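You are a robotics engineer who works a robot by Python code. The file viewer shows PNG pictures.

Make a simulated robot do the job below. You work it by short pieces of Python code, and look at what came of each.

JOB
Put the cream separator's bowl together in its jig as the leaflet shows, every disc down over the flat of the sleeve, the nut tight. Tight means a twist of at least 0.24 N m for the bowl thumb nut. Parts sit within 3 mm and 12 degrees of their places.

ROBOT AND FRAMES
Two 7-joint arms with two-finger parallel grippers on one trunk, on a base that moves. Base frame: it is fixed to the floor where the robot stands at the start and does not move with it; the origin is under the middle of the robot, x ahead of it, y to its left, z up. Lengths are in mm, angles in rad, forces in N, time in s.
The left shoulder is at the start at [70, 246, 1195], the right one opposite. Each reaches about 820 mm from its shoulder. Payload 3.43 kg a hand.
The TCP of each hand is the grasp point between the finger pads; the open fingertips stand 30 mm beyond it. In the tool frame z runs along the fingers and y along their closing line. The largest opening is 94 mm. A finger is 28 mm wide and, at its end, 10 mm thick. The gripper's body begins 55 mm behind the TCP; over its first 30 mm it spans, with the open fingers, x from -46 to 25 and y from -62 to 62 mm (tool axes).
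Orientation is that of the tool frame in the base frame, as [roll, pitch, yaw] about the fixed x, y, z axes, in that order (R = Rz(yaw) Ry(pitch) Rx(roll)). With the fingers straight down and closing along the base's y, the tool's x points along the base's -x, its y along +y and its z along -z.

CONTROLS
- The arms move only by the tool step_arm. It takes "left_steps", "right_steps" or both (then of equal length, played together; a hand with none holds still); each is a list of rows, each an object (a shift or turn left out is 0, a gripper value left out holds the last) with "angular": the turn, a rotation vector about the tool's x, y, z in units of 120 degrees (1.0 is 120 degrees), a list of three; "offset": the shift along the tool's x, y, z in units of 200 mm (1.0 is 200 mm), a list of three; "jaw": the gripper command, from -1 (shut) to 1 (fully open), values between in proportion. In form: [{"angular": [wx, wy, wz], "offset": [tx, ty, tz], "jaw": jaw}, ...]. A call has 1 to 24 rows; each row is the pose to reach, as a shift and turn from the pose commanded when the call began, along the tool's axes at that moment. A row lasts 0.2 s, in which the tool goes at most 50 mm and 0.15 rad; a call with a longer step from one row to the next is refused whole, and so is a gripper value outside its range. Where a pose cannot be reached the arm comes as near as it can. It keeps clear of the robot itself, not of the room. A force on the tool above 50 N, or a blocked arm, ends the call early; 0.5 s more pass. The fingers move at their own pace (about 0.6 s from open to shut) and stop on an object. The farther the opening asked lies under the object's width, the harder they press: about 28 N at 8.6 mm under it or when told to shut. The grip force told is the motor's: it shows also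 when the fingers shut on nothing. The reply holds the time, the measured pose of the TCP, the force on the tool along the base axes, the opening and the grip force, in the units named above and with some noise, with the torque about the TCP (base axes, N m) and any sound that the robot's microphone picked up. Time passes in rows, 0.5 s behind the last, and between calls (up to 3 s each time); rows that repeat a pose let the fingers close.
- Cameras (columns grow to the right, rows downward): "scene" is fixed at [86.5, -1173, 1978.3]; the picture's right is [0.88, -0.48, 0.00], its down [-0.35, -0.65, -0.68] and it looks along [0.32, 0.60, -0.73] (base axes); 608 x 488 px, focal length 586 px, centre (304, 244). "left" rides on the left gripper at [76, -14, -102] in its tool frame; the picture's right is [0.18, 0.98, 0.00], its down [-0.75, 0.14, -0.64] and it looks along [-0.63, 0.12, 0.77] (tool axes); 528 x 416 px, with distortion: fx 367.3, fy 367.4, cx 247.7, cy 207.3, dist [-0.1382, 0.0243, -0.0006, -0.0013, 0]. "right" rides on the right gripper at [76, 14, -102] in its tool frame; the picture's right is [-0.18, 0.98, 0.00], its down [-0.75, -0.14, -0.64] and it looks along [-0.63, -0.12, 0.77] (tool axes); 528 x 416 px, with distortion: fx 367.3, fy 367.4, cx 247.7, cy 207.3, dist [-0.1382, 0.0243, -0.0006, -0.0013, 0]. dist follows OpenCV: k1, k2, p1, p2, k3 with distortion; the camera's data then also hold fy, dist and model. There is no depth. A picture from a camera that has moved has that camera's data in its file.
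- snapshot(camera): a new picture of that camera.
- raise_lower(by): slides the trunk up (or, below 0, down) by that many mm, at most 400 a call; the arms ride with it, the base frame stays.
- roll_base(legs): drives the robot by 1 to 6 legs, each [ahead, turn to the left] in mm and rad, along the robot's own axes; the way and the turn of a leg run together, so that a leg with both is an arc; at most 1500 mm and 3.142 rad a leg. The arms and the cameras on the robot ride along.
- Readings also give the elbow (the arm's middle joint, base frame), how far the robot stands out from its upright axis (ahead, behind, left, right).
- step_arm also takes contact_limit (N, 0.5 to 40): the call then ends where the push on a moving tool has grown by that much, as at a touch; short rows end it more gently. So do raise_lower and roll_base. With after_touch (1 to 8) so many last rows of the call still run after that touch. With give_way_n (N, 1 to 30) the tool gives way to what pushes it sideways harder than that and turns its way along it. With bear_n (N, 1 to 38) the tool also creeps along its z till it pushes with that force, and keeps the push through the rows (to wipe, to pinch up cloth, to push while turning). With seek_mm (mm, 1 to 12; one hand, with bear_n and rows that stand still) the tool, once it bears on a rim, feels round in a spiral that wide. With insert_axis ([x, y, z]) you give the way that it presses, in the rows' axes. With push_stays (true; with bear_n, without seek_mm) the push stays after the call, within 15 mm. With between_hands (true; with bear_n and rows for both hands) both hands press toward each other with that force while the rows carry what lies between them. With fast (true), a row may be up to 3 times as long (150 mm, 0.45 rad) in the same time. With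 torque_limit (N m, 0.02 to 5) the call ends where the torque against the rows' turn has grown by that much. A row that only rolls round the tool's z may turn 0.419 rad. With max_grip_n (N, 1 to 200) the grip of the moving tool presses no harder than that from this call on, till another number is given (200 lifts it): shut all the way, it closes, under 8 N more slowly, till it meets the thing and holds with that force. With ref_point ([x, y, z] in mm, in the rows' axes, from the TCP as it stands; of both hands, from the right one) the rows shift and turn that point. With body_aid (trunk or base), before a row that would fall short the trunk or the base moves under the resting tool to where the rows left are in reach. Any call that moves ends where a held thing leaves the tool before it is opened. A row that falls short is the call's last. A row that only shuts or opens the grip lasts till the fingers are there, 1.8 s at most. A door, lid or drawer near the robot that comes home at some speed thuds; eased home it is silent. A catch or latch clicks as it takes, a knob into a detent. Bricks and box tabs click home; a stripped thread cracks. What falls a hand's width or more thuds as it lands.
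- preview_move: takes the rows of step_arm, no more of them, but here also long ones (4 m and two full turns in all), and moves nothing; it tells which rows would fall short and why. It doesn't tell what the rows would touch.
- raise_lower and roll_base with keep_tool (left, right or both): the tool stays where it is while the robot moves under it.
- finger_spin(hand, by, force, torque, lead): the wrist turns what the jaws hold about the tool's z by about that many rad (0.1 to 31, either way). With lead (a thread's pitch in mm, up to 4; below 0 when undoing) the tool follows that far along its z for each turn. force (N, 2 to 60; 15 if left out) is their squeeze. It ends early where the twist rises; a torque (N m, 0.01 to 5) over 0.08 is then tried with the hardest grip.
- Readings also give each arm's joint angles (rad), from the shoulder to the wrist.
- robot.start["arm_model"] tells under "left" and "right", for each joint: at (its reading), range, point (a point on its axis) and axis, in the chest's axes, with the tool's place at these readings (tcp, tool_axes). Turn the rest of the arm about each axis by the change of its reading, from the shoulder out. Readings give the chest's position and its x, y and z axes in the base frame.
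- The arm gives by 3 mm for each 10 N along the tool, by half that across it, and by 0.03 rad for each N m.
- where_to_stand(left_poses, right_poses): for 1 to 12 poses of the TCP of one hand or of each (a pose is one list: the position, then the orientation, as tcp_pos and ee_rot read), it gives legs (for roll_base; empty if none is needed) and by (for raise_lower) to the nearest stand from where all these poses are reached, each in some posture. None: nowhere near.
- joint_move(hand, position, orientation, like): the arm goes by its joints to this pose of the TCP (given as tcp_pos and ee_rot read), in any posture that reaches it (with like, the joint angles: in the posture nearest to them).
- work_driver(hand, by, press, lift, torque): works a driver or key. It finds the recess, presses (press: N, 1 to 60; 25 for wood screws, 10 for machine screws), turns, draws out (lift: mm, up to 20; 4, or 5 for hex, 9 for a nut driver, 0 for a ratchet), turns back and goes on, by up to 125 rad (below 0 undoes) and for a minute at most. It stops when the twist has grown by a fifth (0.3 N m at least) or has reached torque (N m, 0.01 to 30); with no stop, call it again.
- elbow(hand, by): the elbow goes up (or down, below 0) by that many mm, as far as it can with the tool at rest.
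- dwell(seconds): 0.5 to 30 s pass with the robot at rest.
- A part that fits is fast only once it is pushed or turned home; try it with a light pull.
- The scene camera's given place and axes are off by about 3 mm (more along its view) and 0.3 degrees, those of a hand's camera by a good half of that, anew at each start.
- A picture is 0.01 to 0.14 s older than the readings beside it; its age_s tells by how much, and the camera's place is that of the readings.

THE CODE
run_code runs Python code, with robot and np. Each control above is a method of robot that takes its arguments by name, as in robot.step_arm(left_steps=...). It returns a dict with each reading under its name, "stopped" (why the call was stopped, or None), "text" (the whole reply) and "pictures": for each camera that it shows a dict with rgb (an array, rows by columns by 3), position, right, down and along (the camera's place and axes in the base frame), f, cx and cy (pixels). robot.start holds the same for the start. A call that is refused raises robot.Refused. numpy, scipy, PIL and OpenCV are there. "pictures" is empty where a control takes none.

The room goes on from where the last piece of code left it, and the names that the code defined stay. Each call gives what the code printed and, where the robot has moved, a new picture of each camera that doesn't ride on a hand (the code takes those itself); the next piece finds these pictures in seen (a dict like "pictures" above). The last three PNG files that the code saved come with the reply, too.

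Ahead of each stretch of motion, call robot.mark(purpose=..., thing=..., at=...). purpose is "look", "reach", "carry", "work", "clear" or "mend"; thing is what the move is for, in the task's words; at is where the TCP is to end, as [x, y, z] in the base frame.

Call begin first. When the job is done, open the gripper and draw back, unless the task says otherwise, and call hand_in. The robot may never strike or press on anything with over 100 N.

Request:
begin()

```text
The code runs in /workdir/runs/start0.
time_s: 0.0
left_tcp_pos: [565.4, 26.8, 1118.2]
left_ee_rot: [3.141, -0.001, -3.14]
left_force: [-0.5, -0.8, 0.2]
left_ft_torque: [-0.02, 0.01, 0.01]
left_width: 94.0
left_grasp_force: 0.0
left_joint angles: [2.388, -0.136, 0.515, 1.169, 0.166, -1.491, 0.99]
left_elbow: [285.2, 194.0, 1384.6]
right_tcp_pos: [225.3, -579.6, 1121.8]
right_ee_rot: [-3.141, 0.0, 3.14]
right_force: [-0.3, 0.0, -0.2]
right_ft_torque: [0.01, 0.01, 0.01]
right_width: 94.1
right_grasp_force: 0.1
right_joint angles: [1.485, 2.239, 1.955, 2.018, -0.532, -2.314, 0.661]
right_elbow: [-87.4, -490.7, 1222.5]
trunk travel left (down, up): [-775.0, 65.0]
robot x, y, heading: [0.5, -3.7, 0.002]
stands out: [625.0, 272.0, 309.0, 642.0]
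chest position: [-1.1, -1.0, 1194.8]
chest axes: [[1.0, 0.0, -0.0001], [0.0, 1.0, 0.0002], [0.0001, -0.0002, 1.0]]
at 0 s; pictures: scene
```

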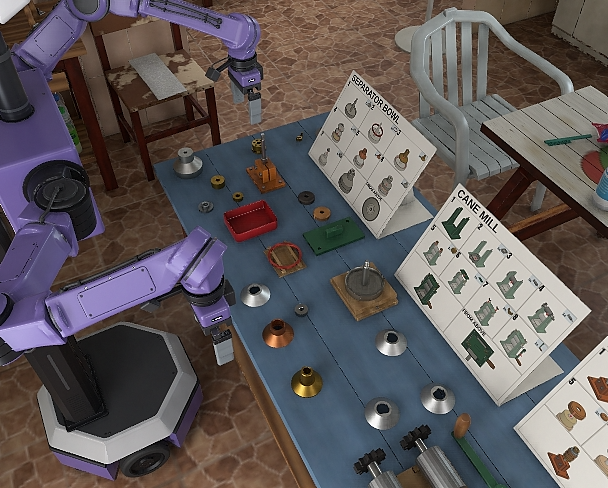

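```python
from PIL import Image
import cv2, json
print(robot.start.keys())
def save(p,name,scale=1):
    im=Image.fromarray(p['rgb'])
    if scale!=1: im=im.resize((int(im.width*scale),int(im.height*scale)),Image.LANCZOS)
    im.save(name)
s=robot.snapshot(camera='scene')['pictures']['scene']
l=robot.snapshot(camera='left')['pictures']['left']
r=robot.snapshot(camera='right')['pictures']['right']
for p in (s,l,r): print({k:v for k,v in p.items() if k!='rgb'})
save(s,'s0.png',2.5);save(l,'l0.png',2);save(r,'r0.png',2)
print(robot.start['arm_model'])
```

```text
dict_keys(['stopped', 'text', 'time_s', 'left_tcp_pos', 'left_ee_rot', 'left_force', 'left_ft_torque', 'left_width', 'left_grasp_force', 'left_joint angles', 'left_elbow', 'right_tcp_pos', 'right_ee_rot', 'right_force', 'right_ft_torque', 'right_width', 'right_grasp_force', 'right_joint angles', 'right_elbow', 'trunk travel left (down, up)', 'robot x, y, heading', 'stands out', 'chest position', 'chest axes', 'pictures', 'arm_model'])
{'position': array([   86.5, -1173. ,  1978.3]), 'right': array([ 0.8787, -0.4773,  0.    ]), 'down': array([-0.3504, -0.6451, -0.679 ]), 'along': array([ 0.3241,  0.5967, -0.7341]), 'f': 586.4, 'cx': 304.0, 'cy': 244.0, 'age_s': 0.082}
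{'position': array([ 488.6,   11.9, 1222.5]), 'right': array([-1.831e-01,  9.831e-01,  7.000e-04]), 'down': array([0.7538, 0.1399, 0.642 ]), 'along': array([ 0.6311,  0.118 , -0.7666]), 'f': 367.3, 'cx': 247.7, 'cy': 207.3, 'fy': 367.4, 'dist': array([-0.1382,  0.0243, -0.0006, -0.0013,  0.    ]), 'model': 'radial', 'age_s': 0.029}
{'position': array([ 149.4, -567.4, 1223.8]), 'right': array([ 1.839e-01,  9.829e-01, -1.000e-04]), 'down': array([ 0.7524, -0.1407,  0.6435]), 'along': array([ 0.6324, -0.1184, -0.7655]), 'f': 367.3, 'cx': 247.7, 'cy': 207.3, 'fy': 367.4, 'dist': array([-0.1382,  0.0243, -0.0006, -0.0013,  0.    ]), 'model': 'radial', 'age_s': 0.014}
{'left': {'at': [2.38831, -0.13544, 0.51487, 1.16885, 0.16511, -1.49086, 0.98873], 'range': [[-1.15192, 2.96706], [-0.40143, 2.56563], [-2.56563, 2.56563], [0.03491, 2.51327], [-2.86234, 2.86234], [-2.86234, 2.86234], [-3.00197, 3.00197]], 'point': [[69.9, 177.3, 0.0], [69.9, 246.6, 0.0], [128.8, 234.8, 62.8], [283.6, 193.0, 190.2], [381.7, 141.3, 184.3], [565.4, 27.1, 113.8], [565.4, 27.1, 58.8]], 'axis': [[0.0, -1.0, 0.0002], [-0.7295, 0.0002, 0.684], [-0.6777, 0.1348, -0.7229], [0.4396, 0.8623, -0.2513], [-0.8076, 0.502, 0.3097], [-0.7235, -0.476, 0.5], [-0.0003, 0.0002, 1.0]], 'slides': [False, False, False, False, False, False, False], 'tcp': [565.4, 27.1, -76.2], 'tool_axes': [[-1.0, -0.0001, -0.0003], [-0.0001, 1.0, -0.0002], [0.0003, -0.0002, -1.0]]}, 'right': {'at': [1.48493, 2.23943, 1.95564, 2.01708, -0.53198, -2.31396, 0.66235], 'range': [[-1.15192, 2.96706], [-0.40143, 2.56563], [-2.56563, 2.56563], [0.03491, 2.51327], [-2.86234, 2.86234], [-2.86234, 2.86234], [-3.00197, 3.00197]], 'point': [[69.9, -176.8, 0.1], [69.9, -246.0, 0.1], [16.2, -314.2, 4.8], [-86.5, -490.2, 24.8], [8.3, -537.8, 57.9], [224.2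, -578.6, 116.6], [224.2, -578.7, 61.6]], 'axis': [[0.0, -1.0, 0.0002], [-0.0857, -0.0002, -0.9963], [-0.6176, -0.7847, 0.0533], [-0.2141, 0.2329, 0.9487], [0.9492, -0.1796, 0.2583], [0.5333, -0.6834, -0.4986], [0.0008, -0.0017, -1.0]], 'slides': [False, False, False, False, False, False, False], 'tcp': [224.3, -579.0, -73.4], 'tool_axes': [[-1.0, -0.0006, -0.0008], [-0.0006, 1.0, -0.0017], [0.0008, -0.0017, -1.0]]}}
at 0 s; pictures: s0.png, l0.png, r0.png
```

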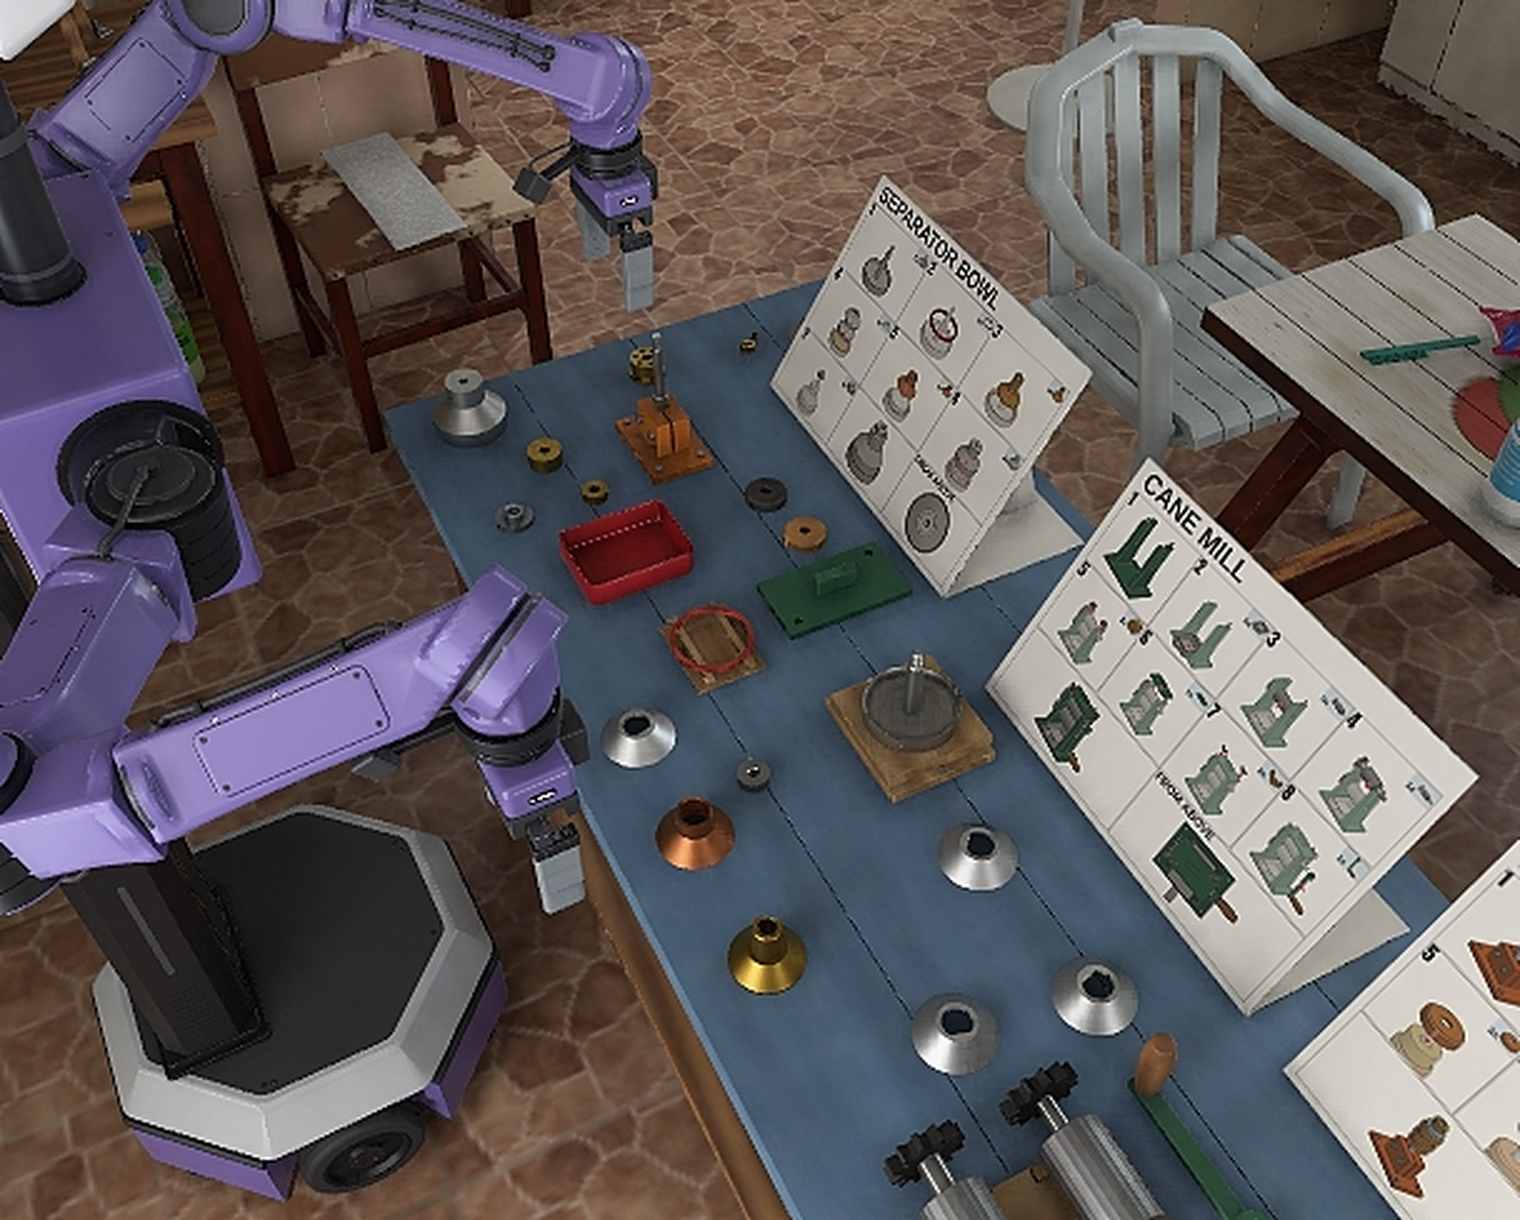

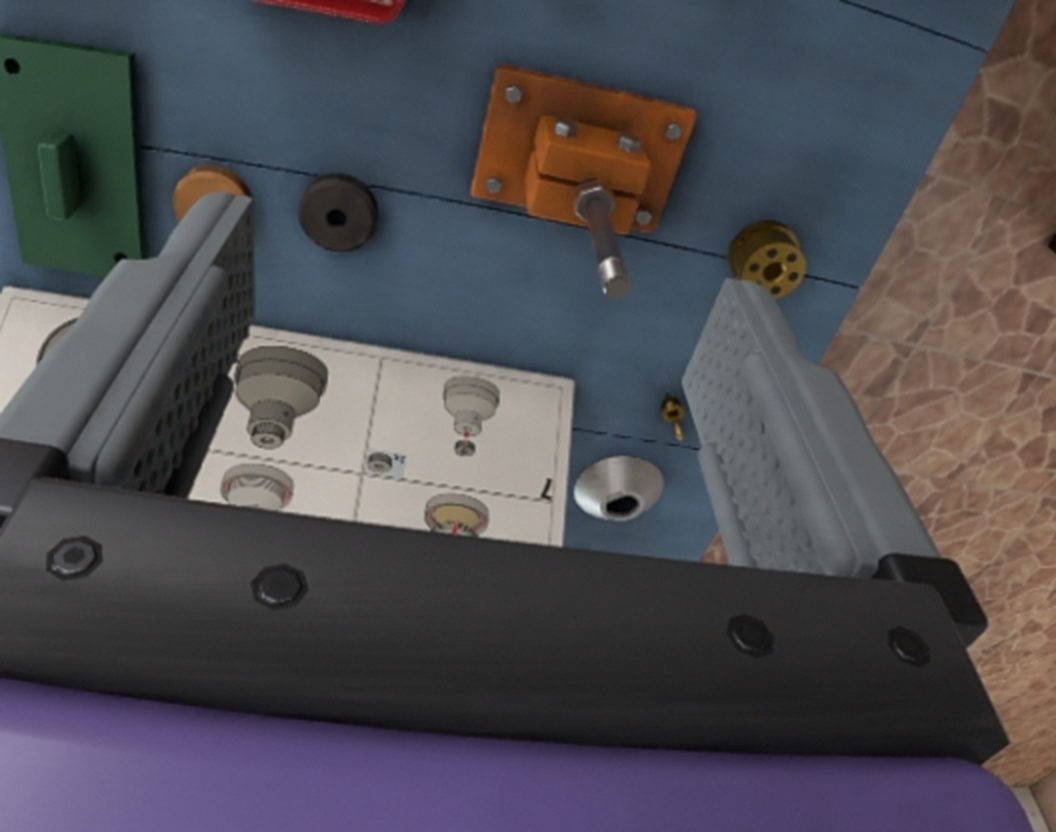

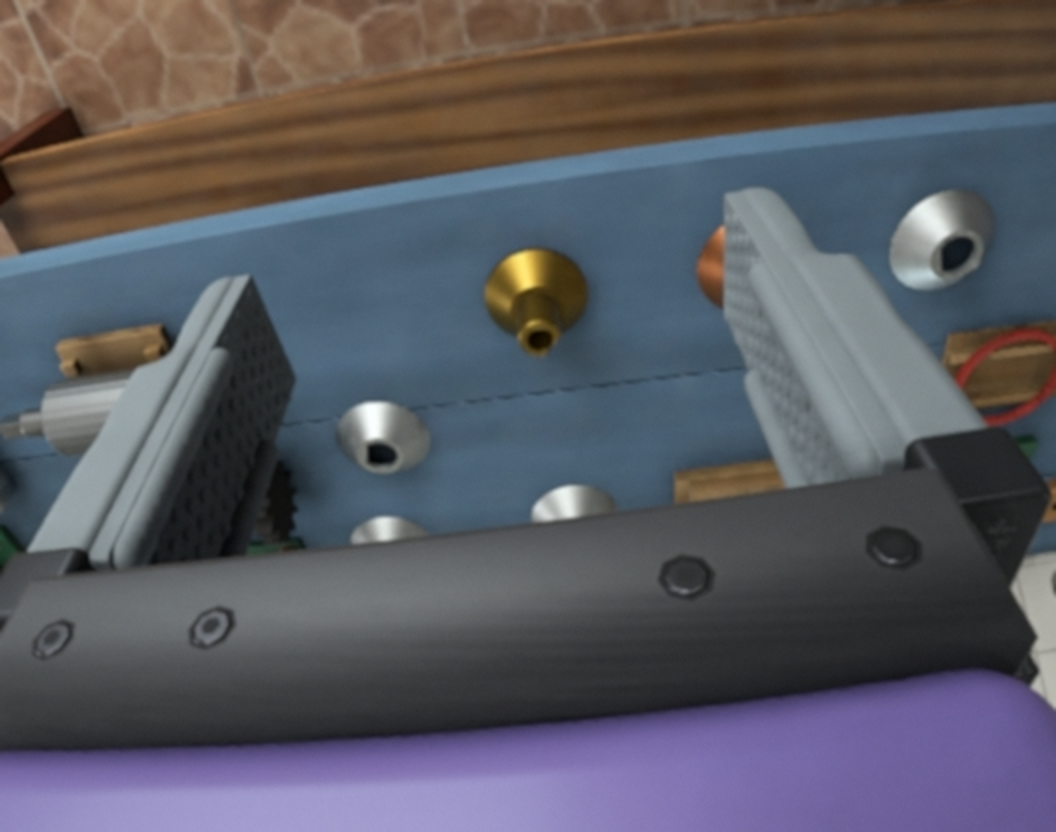

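```python
def avg(cam,n=8):
    ps=[robot.snapshot(camera=cam)['pictures'][cam] for i in range(n)]
    p=dict(ps[-1]); p['rgb']=np.clip(np.mean([q['rgb'].astype(float) for q in ps],0)+.5,0,255).astype(np.uint8)
    return p
S0=avg('scene',16)
src=np.float32([[884,175],[1092,372],[944,597],[771,384]])/2.5-0.3
dst=np.float32([[0,0],[1200,0],[1200,1100],[0,1100]])
H=cv2.getPerspectiveTransform(src,dst)
Image.fromarray(cv2.warpPerspective(S0['rgb'],H,(1200,1100),flags=cv2.INTER_CUBIC)).save('leaf.png')
def crop(p,box,scale,name):
    im=Image.fromarray(p['rgb']).crop(box); im=im.resize((int(im.width*scale),int(im.height*scale)),Image.BICUBIC); im.save(name)
crop(S0,(300,60,445,245),7,'leafc.png')
crop(S0,(225,225,465,440),6,'parts.png')
```

```text
at 0 s; pictures: leaf.png, leafc.png, parts.png
```

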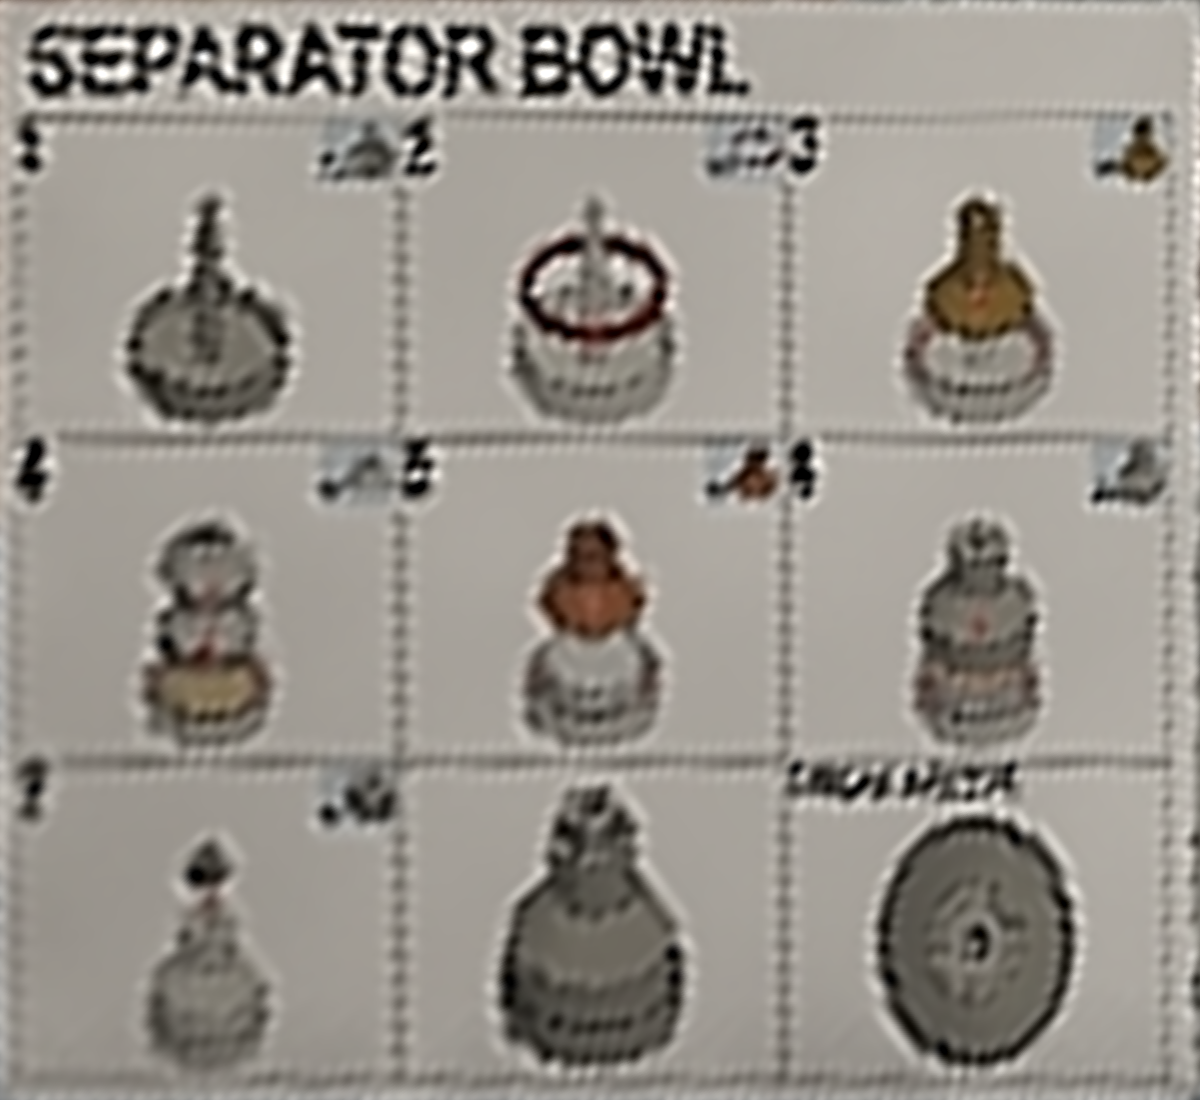

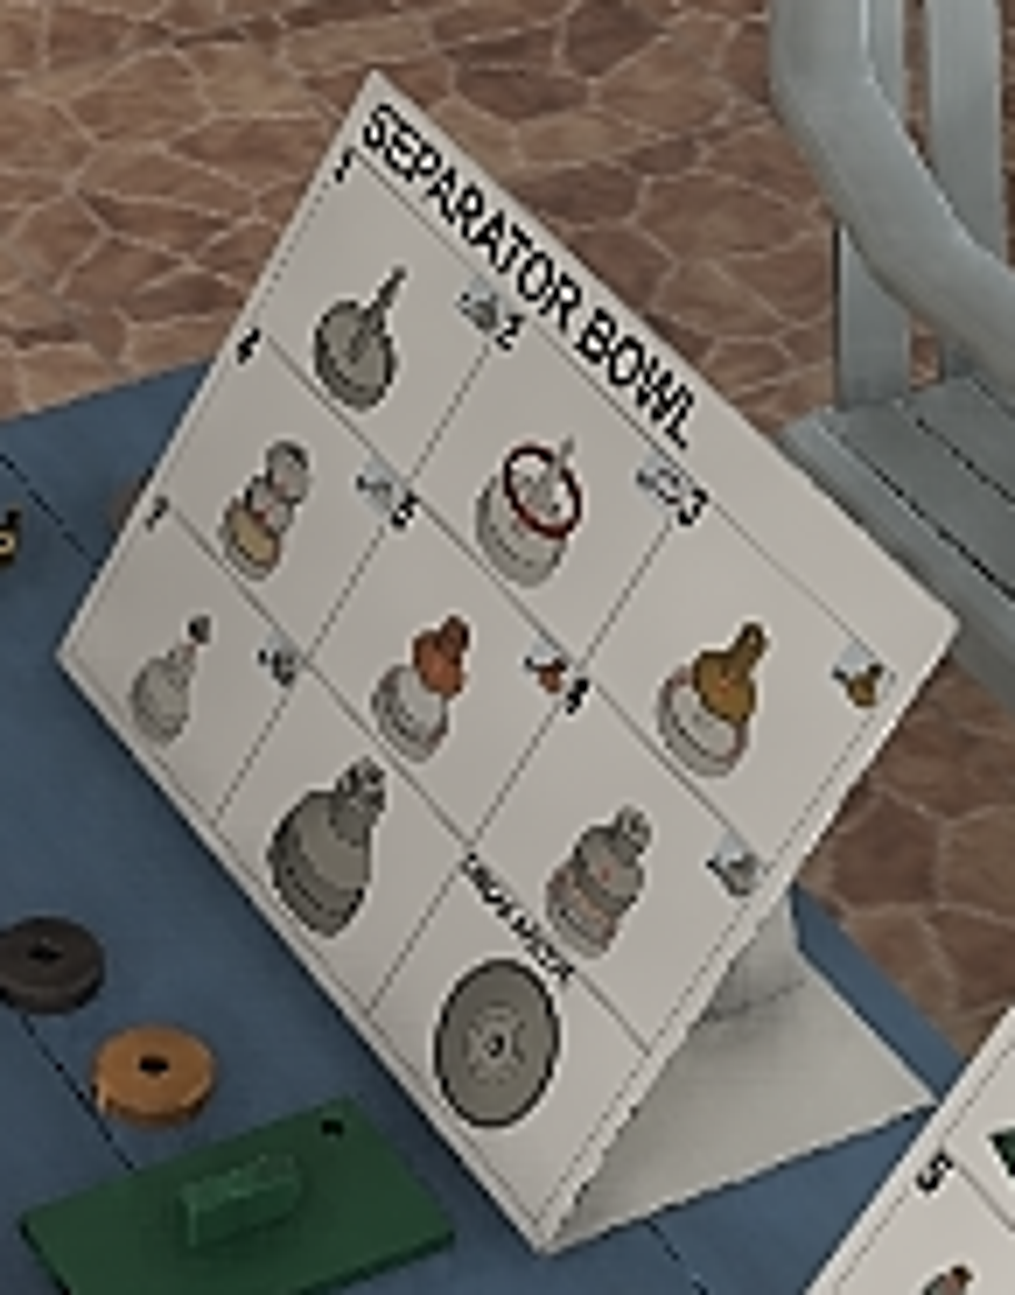

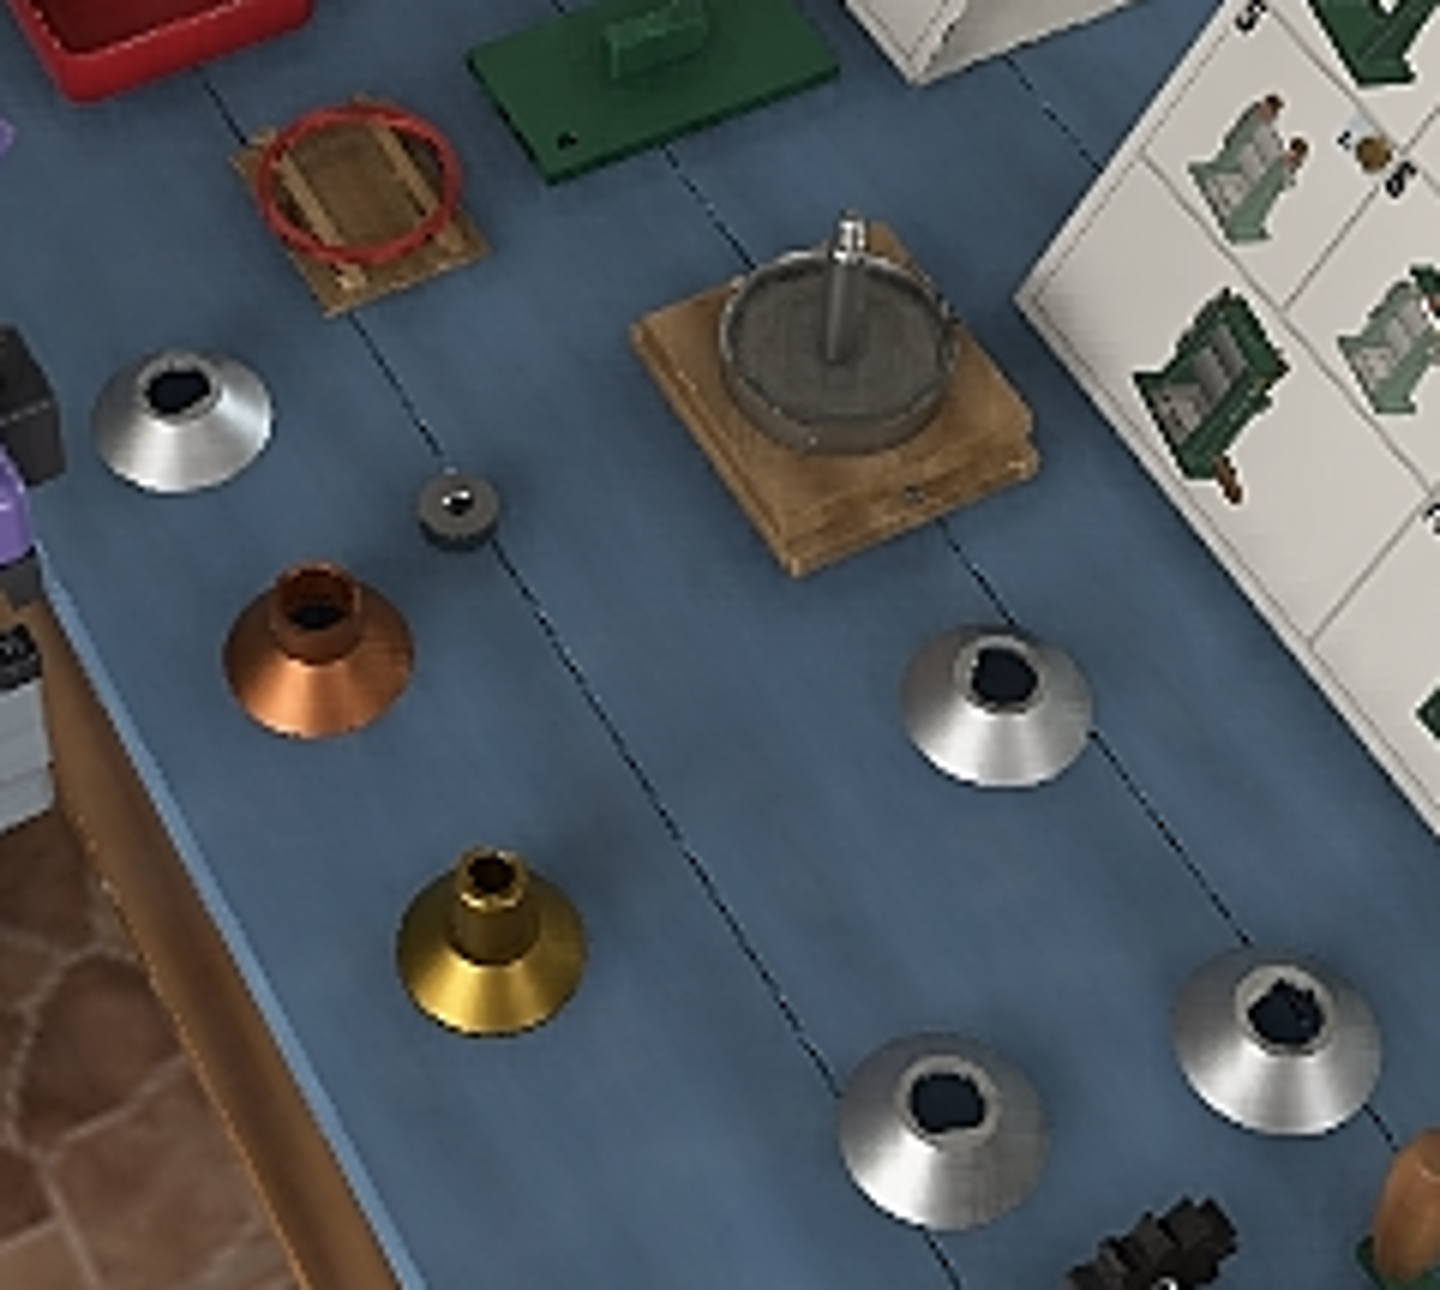

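```python
from scipy.spatial.transform import Rotation as Rot
from scipy.optimize import least_squares
np.set_printoptions(precision=2,suppress=True,linewidth=150)
def camR(p):
    R=np.array([p['right'],p['down'],p['along']],float)
    U,_,Vt=np.linalg.svd(R); return U@Vt
def Kd(p):
    K=np.array([[p['f'],0,p['cx']],[0,p.get('fy',p['f']),p['cy']],[0,0,1.]])
    return K,np.array(p.get('dist',np.zeros(5)),float)
def proj(p,X):
    X=np.atleast_2d(np.array(X,float)); c=(X-p['position'])@camR(p).T
    K,d=Kd(p); x=c[:,0]/c[:,2]; y=c[:,1]/c[:,2]; r2=x*x+y*y
    k=1+d[0]*r2+d[1]*r2*r2+d[4]*r2**3
    xd=x*k+2*d[2]*x*y+d[3]*(r2+2*x*x); yd=y*k+d[2]*(r2+2*y*y)+2*d[3]*x*y
    return np.c_[K[0,0]*xd+K[0,2],K[1,1]*yd+K[1,2]]
def ray(p,uv):
    K,d=Kd(p); uv=np.array(uv,float).reshape(-1,1,2)
    n=cv2.undistortPointsIter(uv,K,d,None,None,(3,50,1e-9)).reshape(-1,2)
    v=np.c_[n,np.ones(len(n))]@camR(p); return v/np.linalg.norm(v,axis=1)[:,None]
def onz(p,uv,z):
    v=ray(p,uv); return p['position']+v*((z-p['position'][2])/v[:,2])[:,None]
def tri(*obs):
    A=np.zeros((3,3));b=np.zeros(3)
    for p,uv in obs:
        v=ray(p,uv)[0]; M=np.eye(3)-np.outer(v,v); A+=M;b+=M@p['position']
    X=np.linalg.solve(A,b)
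    return X,[float(np.linalg.norm(proj(p,X)[0]-uv)) for p,uv in obs]
L0=avg('left',8);R0=avg('right',8)
def S(x,y): return np.array([x/2.5-.5,y/2.5-.5])
def P6(x,y): return np.array([225+x/6-.5,225+y/6-.5])
def h(x,y): return np.array([x/2-.5,y/2-.5])
print('brass top',tri((S0,P6(491,875)),(R0,h(538,338))))
print('discA top',tri((S0,P6(178,388)),(R0,h(957,253))))
print('discD top',tri((S0,P6(946,1100)),(R0,h(381,456))))
print('black wash top',tri((S0,S(767,489)),(L0,h(337,218))))
print('green hole',tri((S0,P6(566,140)),(L0,h(12,66))))
print('leaf corner',tri((S0,S(771,384)),(L0,h(574,379))))
print('post top',tri((S0,S(656,335)),(L0,h(617,286))))
crop(L0,(0,130,400,290),4,'a.png'); crop(S0,(150,110,330,260),8,'b.png'); crop(R0,(150,70,528,280),4,'c.png')
```

```text
brass top (array([ 408.88, -587.84,  844.1 ]), [1.2868293630934453, 2.223453302455466])
discA top (array([ 417.49, -298.92,  802.19]), [1.517202356383246, 2.9643155289925462])
discD top (array([ 519.83, -727.15,  807.27]), [0.9783053255816478, 1.3262237630106937])
black wash top (array([700.68, -49.39, 802.87]), [1.4413894414096549, 3.471941659942842])
green hole (array([ 633.36, -246.05,  798.08]), [0.9782081981172734, 2.354081079031605])
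leaf corner (array([803.66, 128.87, 793.87]), [1.783096313577924, 3.8448292597418554])
post top (array([631.55,  88.52, 960.47]), [1.2645889802521924, 4.425500848022976])
at 0 s; pictures: a.png, b.png, c.png
```

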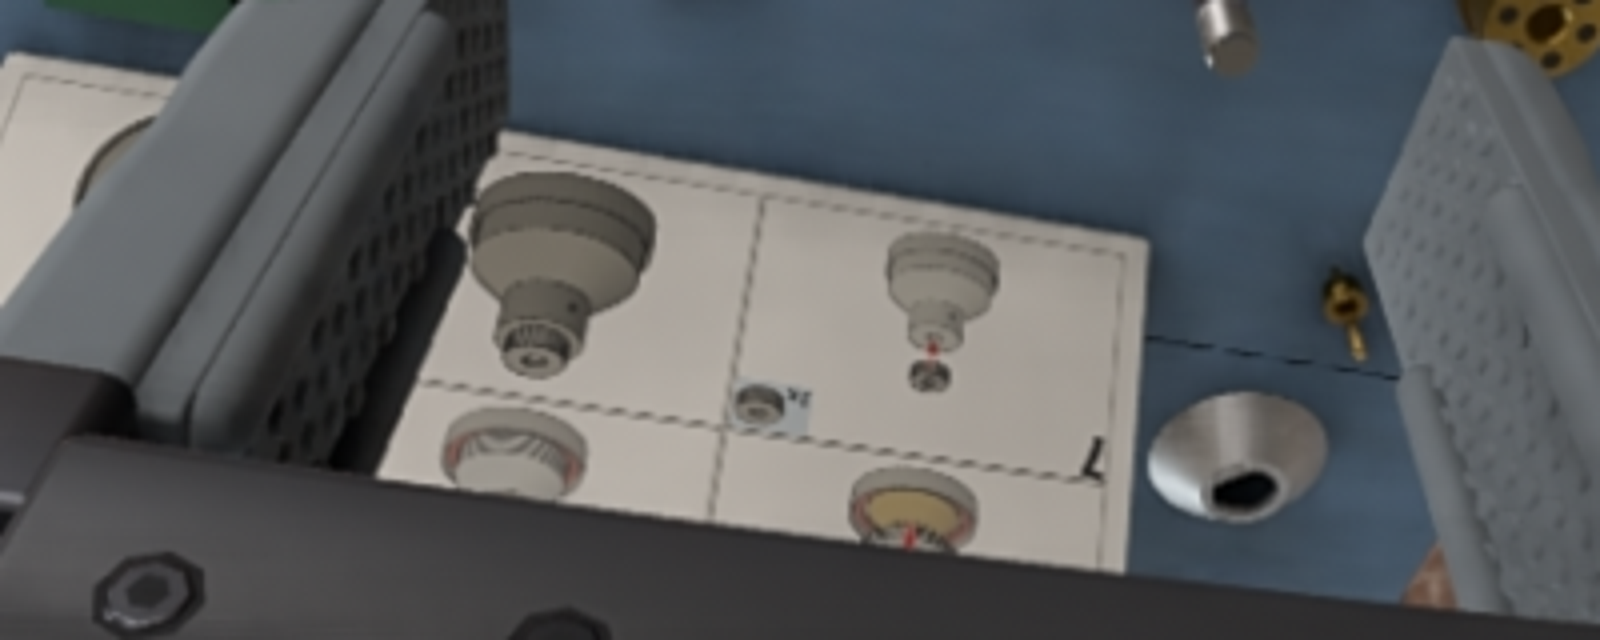

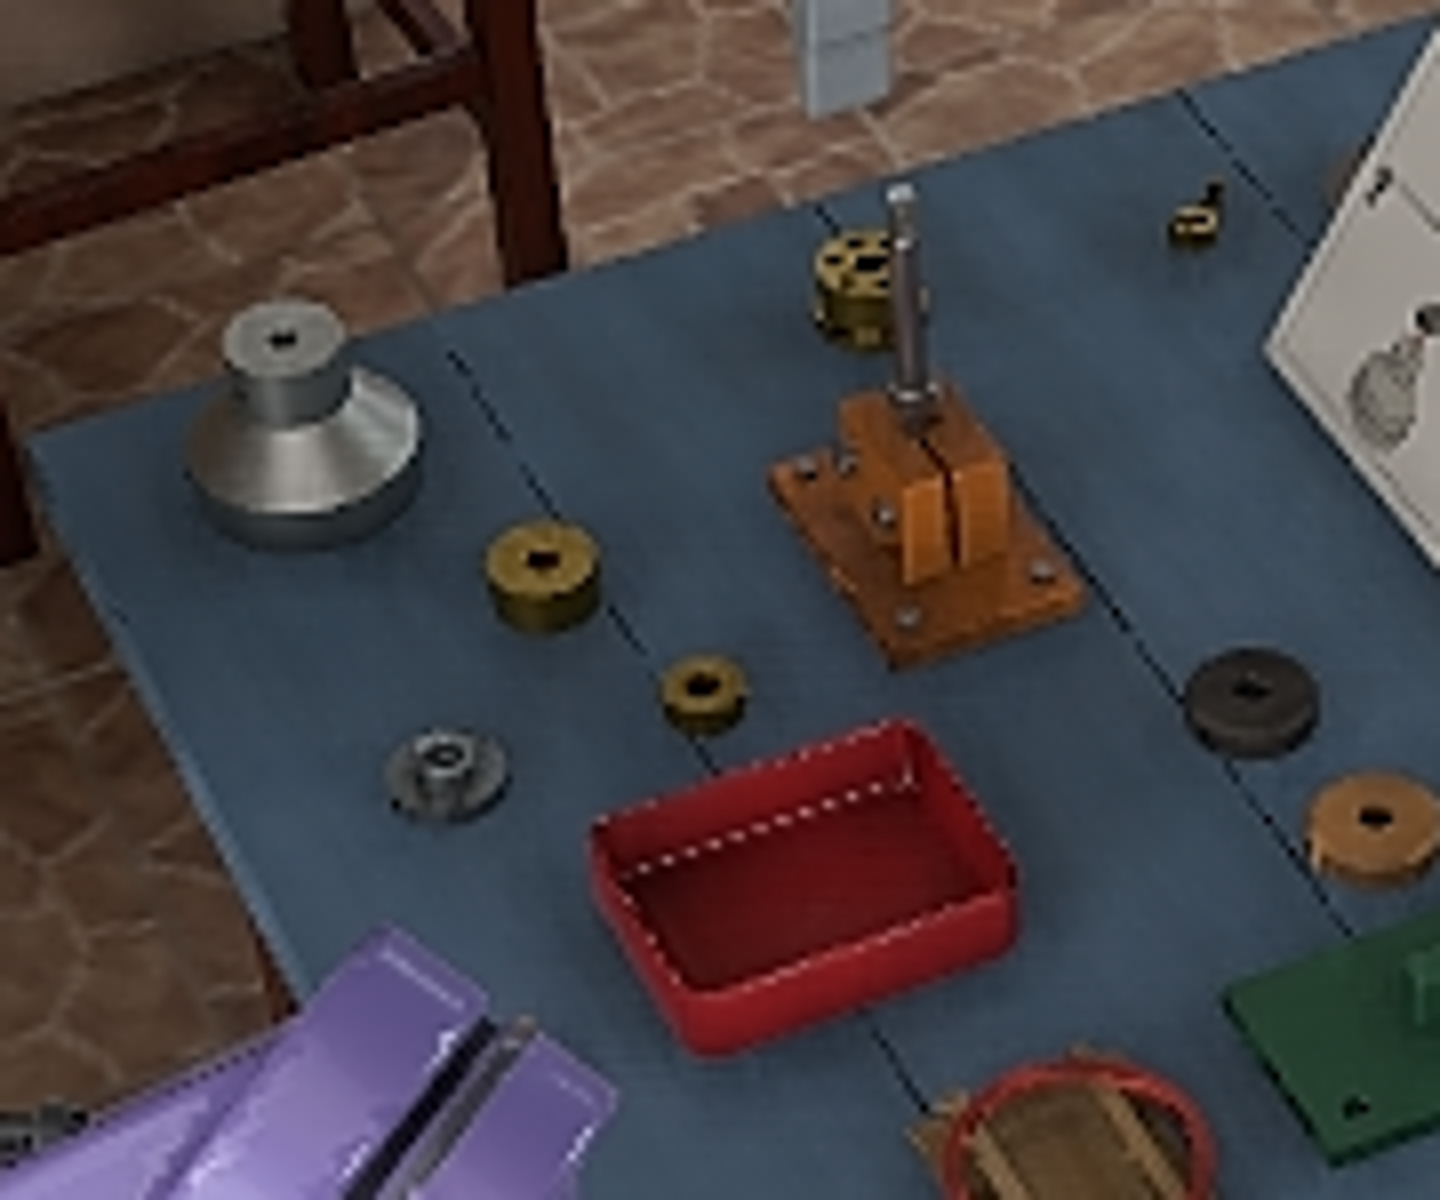

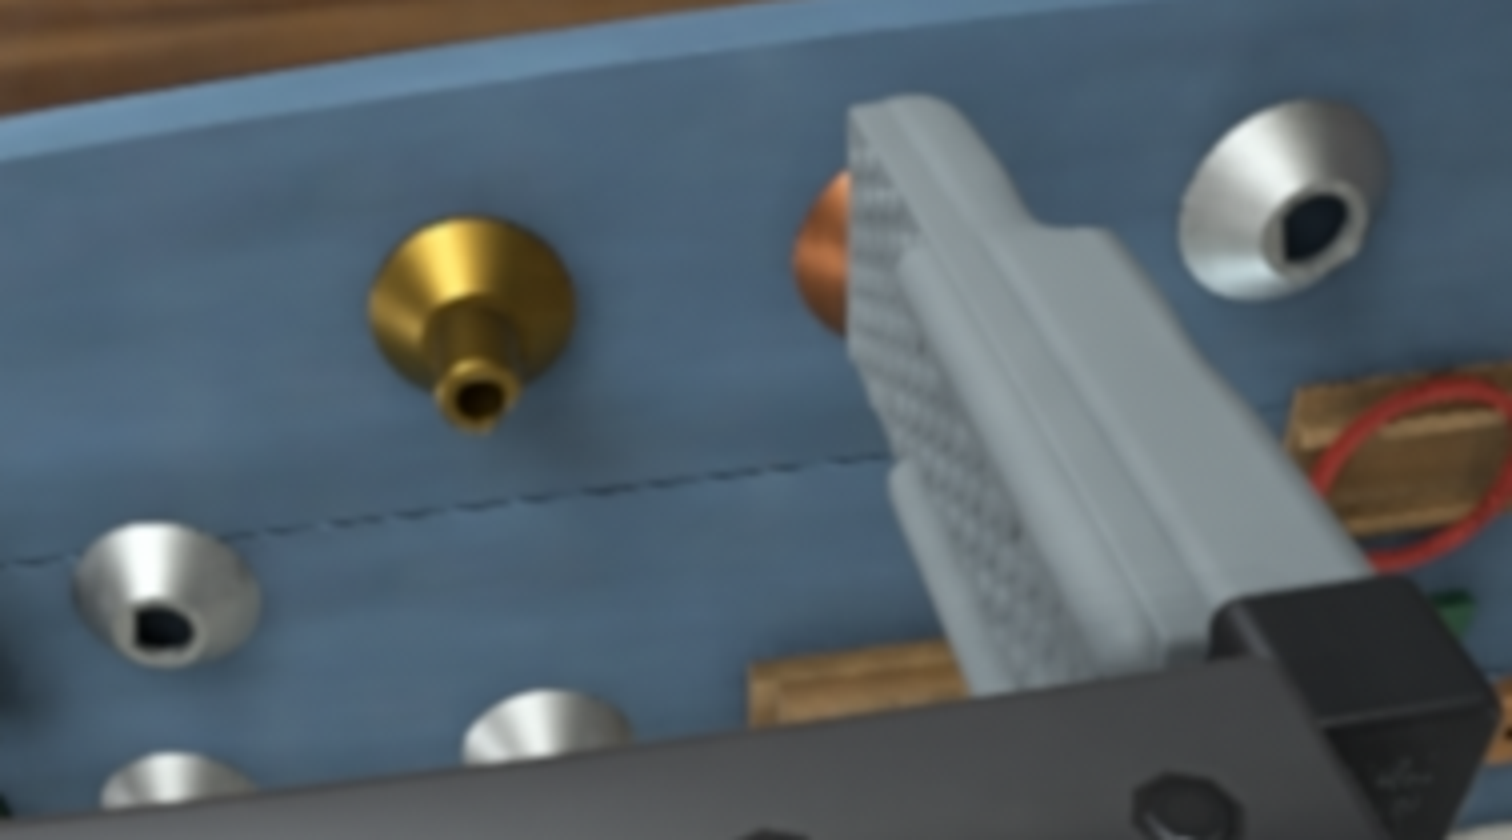

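```python
def ortho(p,z,xr,yr,ppm,name=None,grid=None,interp=cv2.INTER_CUBIC):
    # picture: up = +x, left = +y
    xs=np.arange(xr[1],xr[0],-1/ppm); ys=np.arange(yr[1],yr[0],-1/ppm)
    X,Y=np.meshgrid(xs,ys,indexing='ij')
    uv=proj(p,np.c_[X.ravel(),Y.ravel(),np.full(X.size,z)]).reshape(*X.shape,2).astype(np.float32)
    im=cv2.remap(p['rgb'],uv[...,0],uv[...,1],interp)
    if grid:
        for x in np.arange(np.ceil(xr[0]/grid)*grid,xr[1],grid):
            r_=int(round((xr[1]-x)*ppm)); cv2.line(im,(0,r_),(12,r_),(255,255,0),1); cv2.putText(im,str(int(x)),(14,r_+4),0,.4,(255,255,0),1)
            for y in np.arange(np.ceil(yr[0]/grid)*grid,yr[1],grid):
                c_=int(round((yr[1]-y)*ppm)); cv2.circle(im,(c_,r_),1,(255,255,0),-1)
        for y in np.arange(np.ceil(yr[0]/grid)*grid,yr[1],grid):
            c_=int(round((yr[1]-y)*ppm)); cv2.line(im,(c_,0),(c_,12),(255,255,0),1); cv2.putText(im,str(int(y)),(c_-15,24),0,.4,(255,255,0),1)
    if name: Image.fromarray(im).save(name)
    return im
ortho(S0,787,(280,1080),(-950,380),1.2,'a.png',50)
ortho(L0,787,(400,1080),(-400,380),1.2,'b.png',50)
ortho(R0,787,(280,800),(-950,-100),1.2,'c.png',50);
```

```text
at 0 s; pictures: a.png, b.png, c.png
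```

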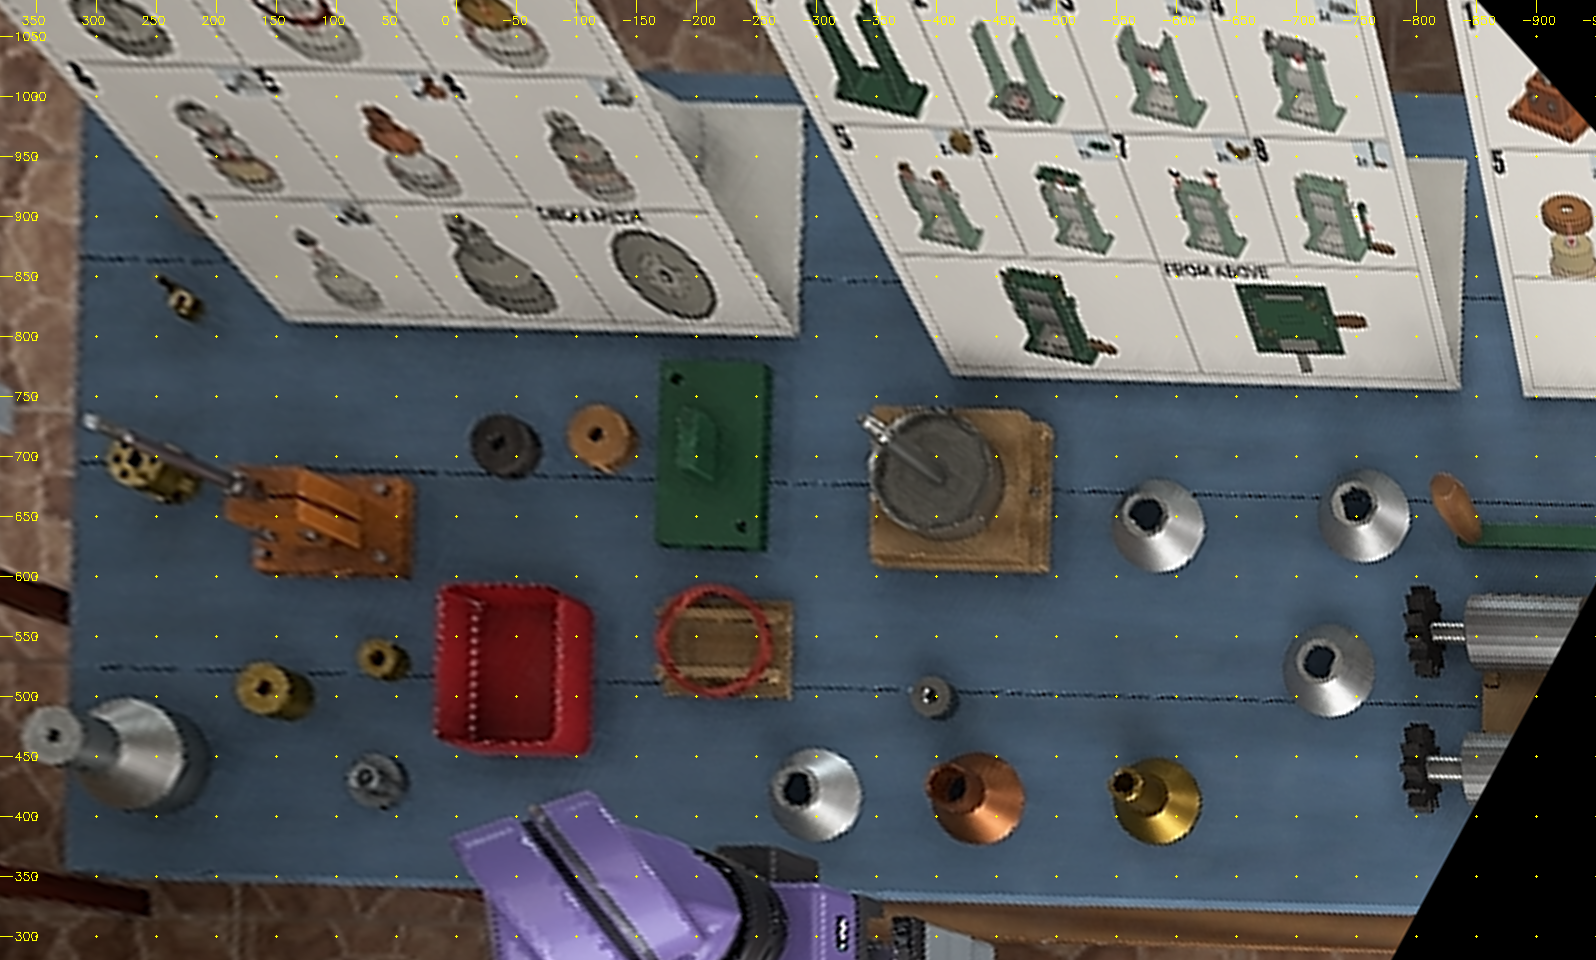

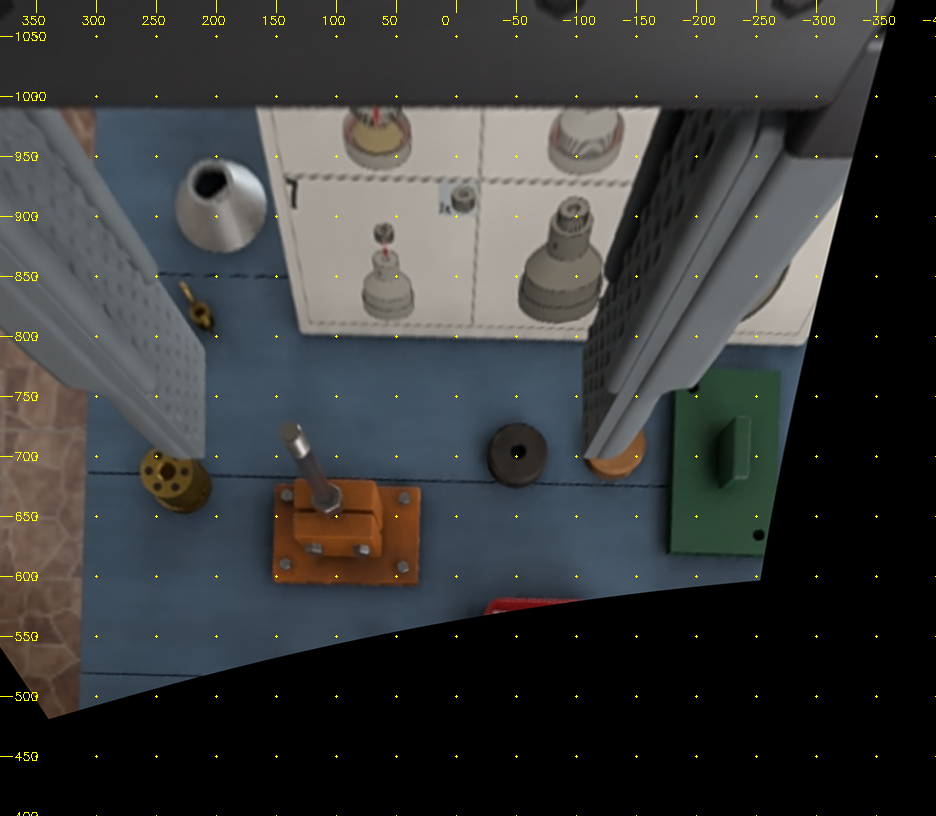

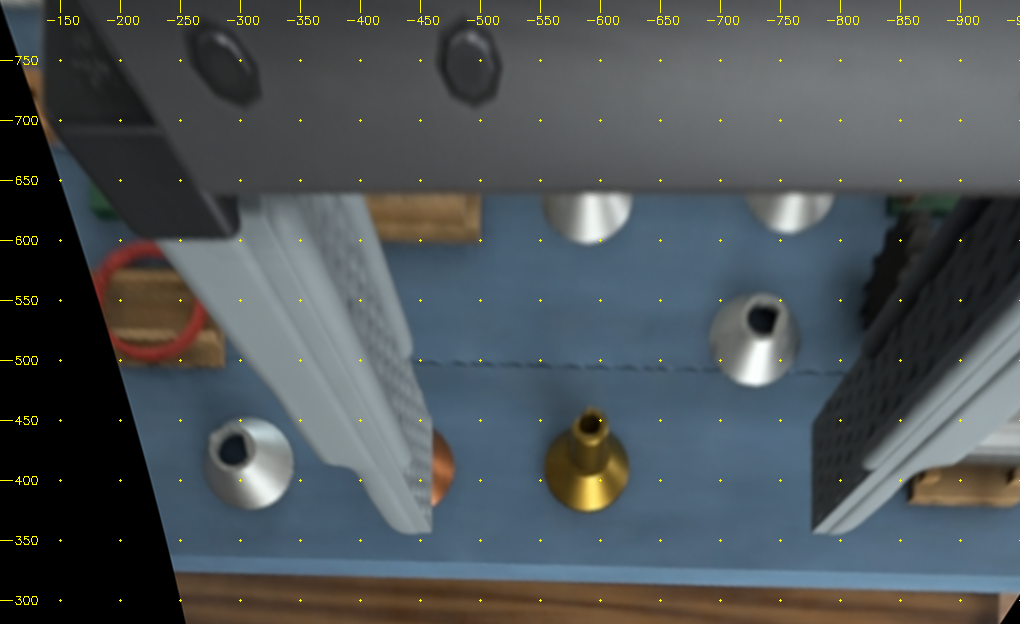

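```python
def plane(p,a,b):
    n=np.cross(ray(p,a)[0],ray(p,b)[0]); n/=np.linalg.norm(n); return n,n@p['position']
def line_at_y(pl1,pl2,y):
    return np.linalg.solve(np.array([pl1[0],pl2[0],[0,1,0]]),[pl1[1],pl2[1],y])
crop(S0,(0,150,330,488),4,'a.png')
im=cv2.resize(S0['rgb'],None,fx=2.5,fy=2.5,interpolation=cv2.INTER_CUBIC)
def draw(im,p,X,sc,col=(0,255,0),closed=False,off=(0,0)):
    uv=(proj(p,X)-off+.5)*sc-.5
    cv2.polylines(im,[np.round(uv*16).astype(np.int32)],closed,col,1,cv2.LINE_AA,4)
def circ(c,r,n=72):
    t=np.linspace(0,2*np.pi,n+1); return np.c_[c[0]+r*np.cos(t),c[1]+r*np.sin(t),np.full(n+1,c[2])]
for z in (0,200): draw(im,S0,circ((0,0,z),272),2.5,(0,255,0) if z==0 else (255,255,0))
draw(im,S0,[[0,0,0],[0,0,1300]],2.5,(255,0,0))
for z in (800,900,1000,1100,1200): draw(im,S0,[[0,0,z],[100,0,z],[100,-100,z]],2.5,(0,255,255))
Image.fromarray(im).save('b.png')
def down(x,y,z,yaw=np.pi): return [x,y,z,np.pi,0,yaw]
print(robot.where_to_stand(right_poses=[down(672,-420,950),down(646,-758,817),down(415,-303,817),down(411,-588,850)]))
print(robot.where_to_stand(left_poses=[down(908,197,817,np.pi/2),down(672,-420,950,np.pi/2)],right_poses=[down(672,-420,950),down(646,-758,817),down(415,-303,817),down(411,-588,850)]))
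print(robot.where_to_stand(left_poses=[down(908,197,817,np.pi/2)]))
```

```text
{'stopped': None, 'text': 'legs: [[0.0, -1.374], [382.4, 0.0], [0.0, 1.635]]\nby: 0.0', 'legs': [[0.0, -1.374], [382.4, 0.0], [0.0, 1.635]], 'by': 0.0, 'pictures': {}}
{'stopped': None, 'text': 'legs: None\nby: None', 'legs': None, 'by': None, 'pictures': {}}
{'stopped': None, 'text': 'legs: [[0.0, 0.852], [797.3, 0.0], [0.0, -1.899]]\nby: -100.0', 'legs': [[0.0, 0.852], [797.3, 0.0], [0.0, -1.899]], 'by': -100.0, 'pictures': {}}
at 0 s; pictures: scene, a.png, b.png
```

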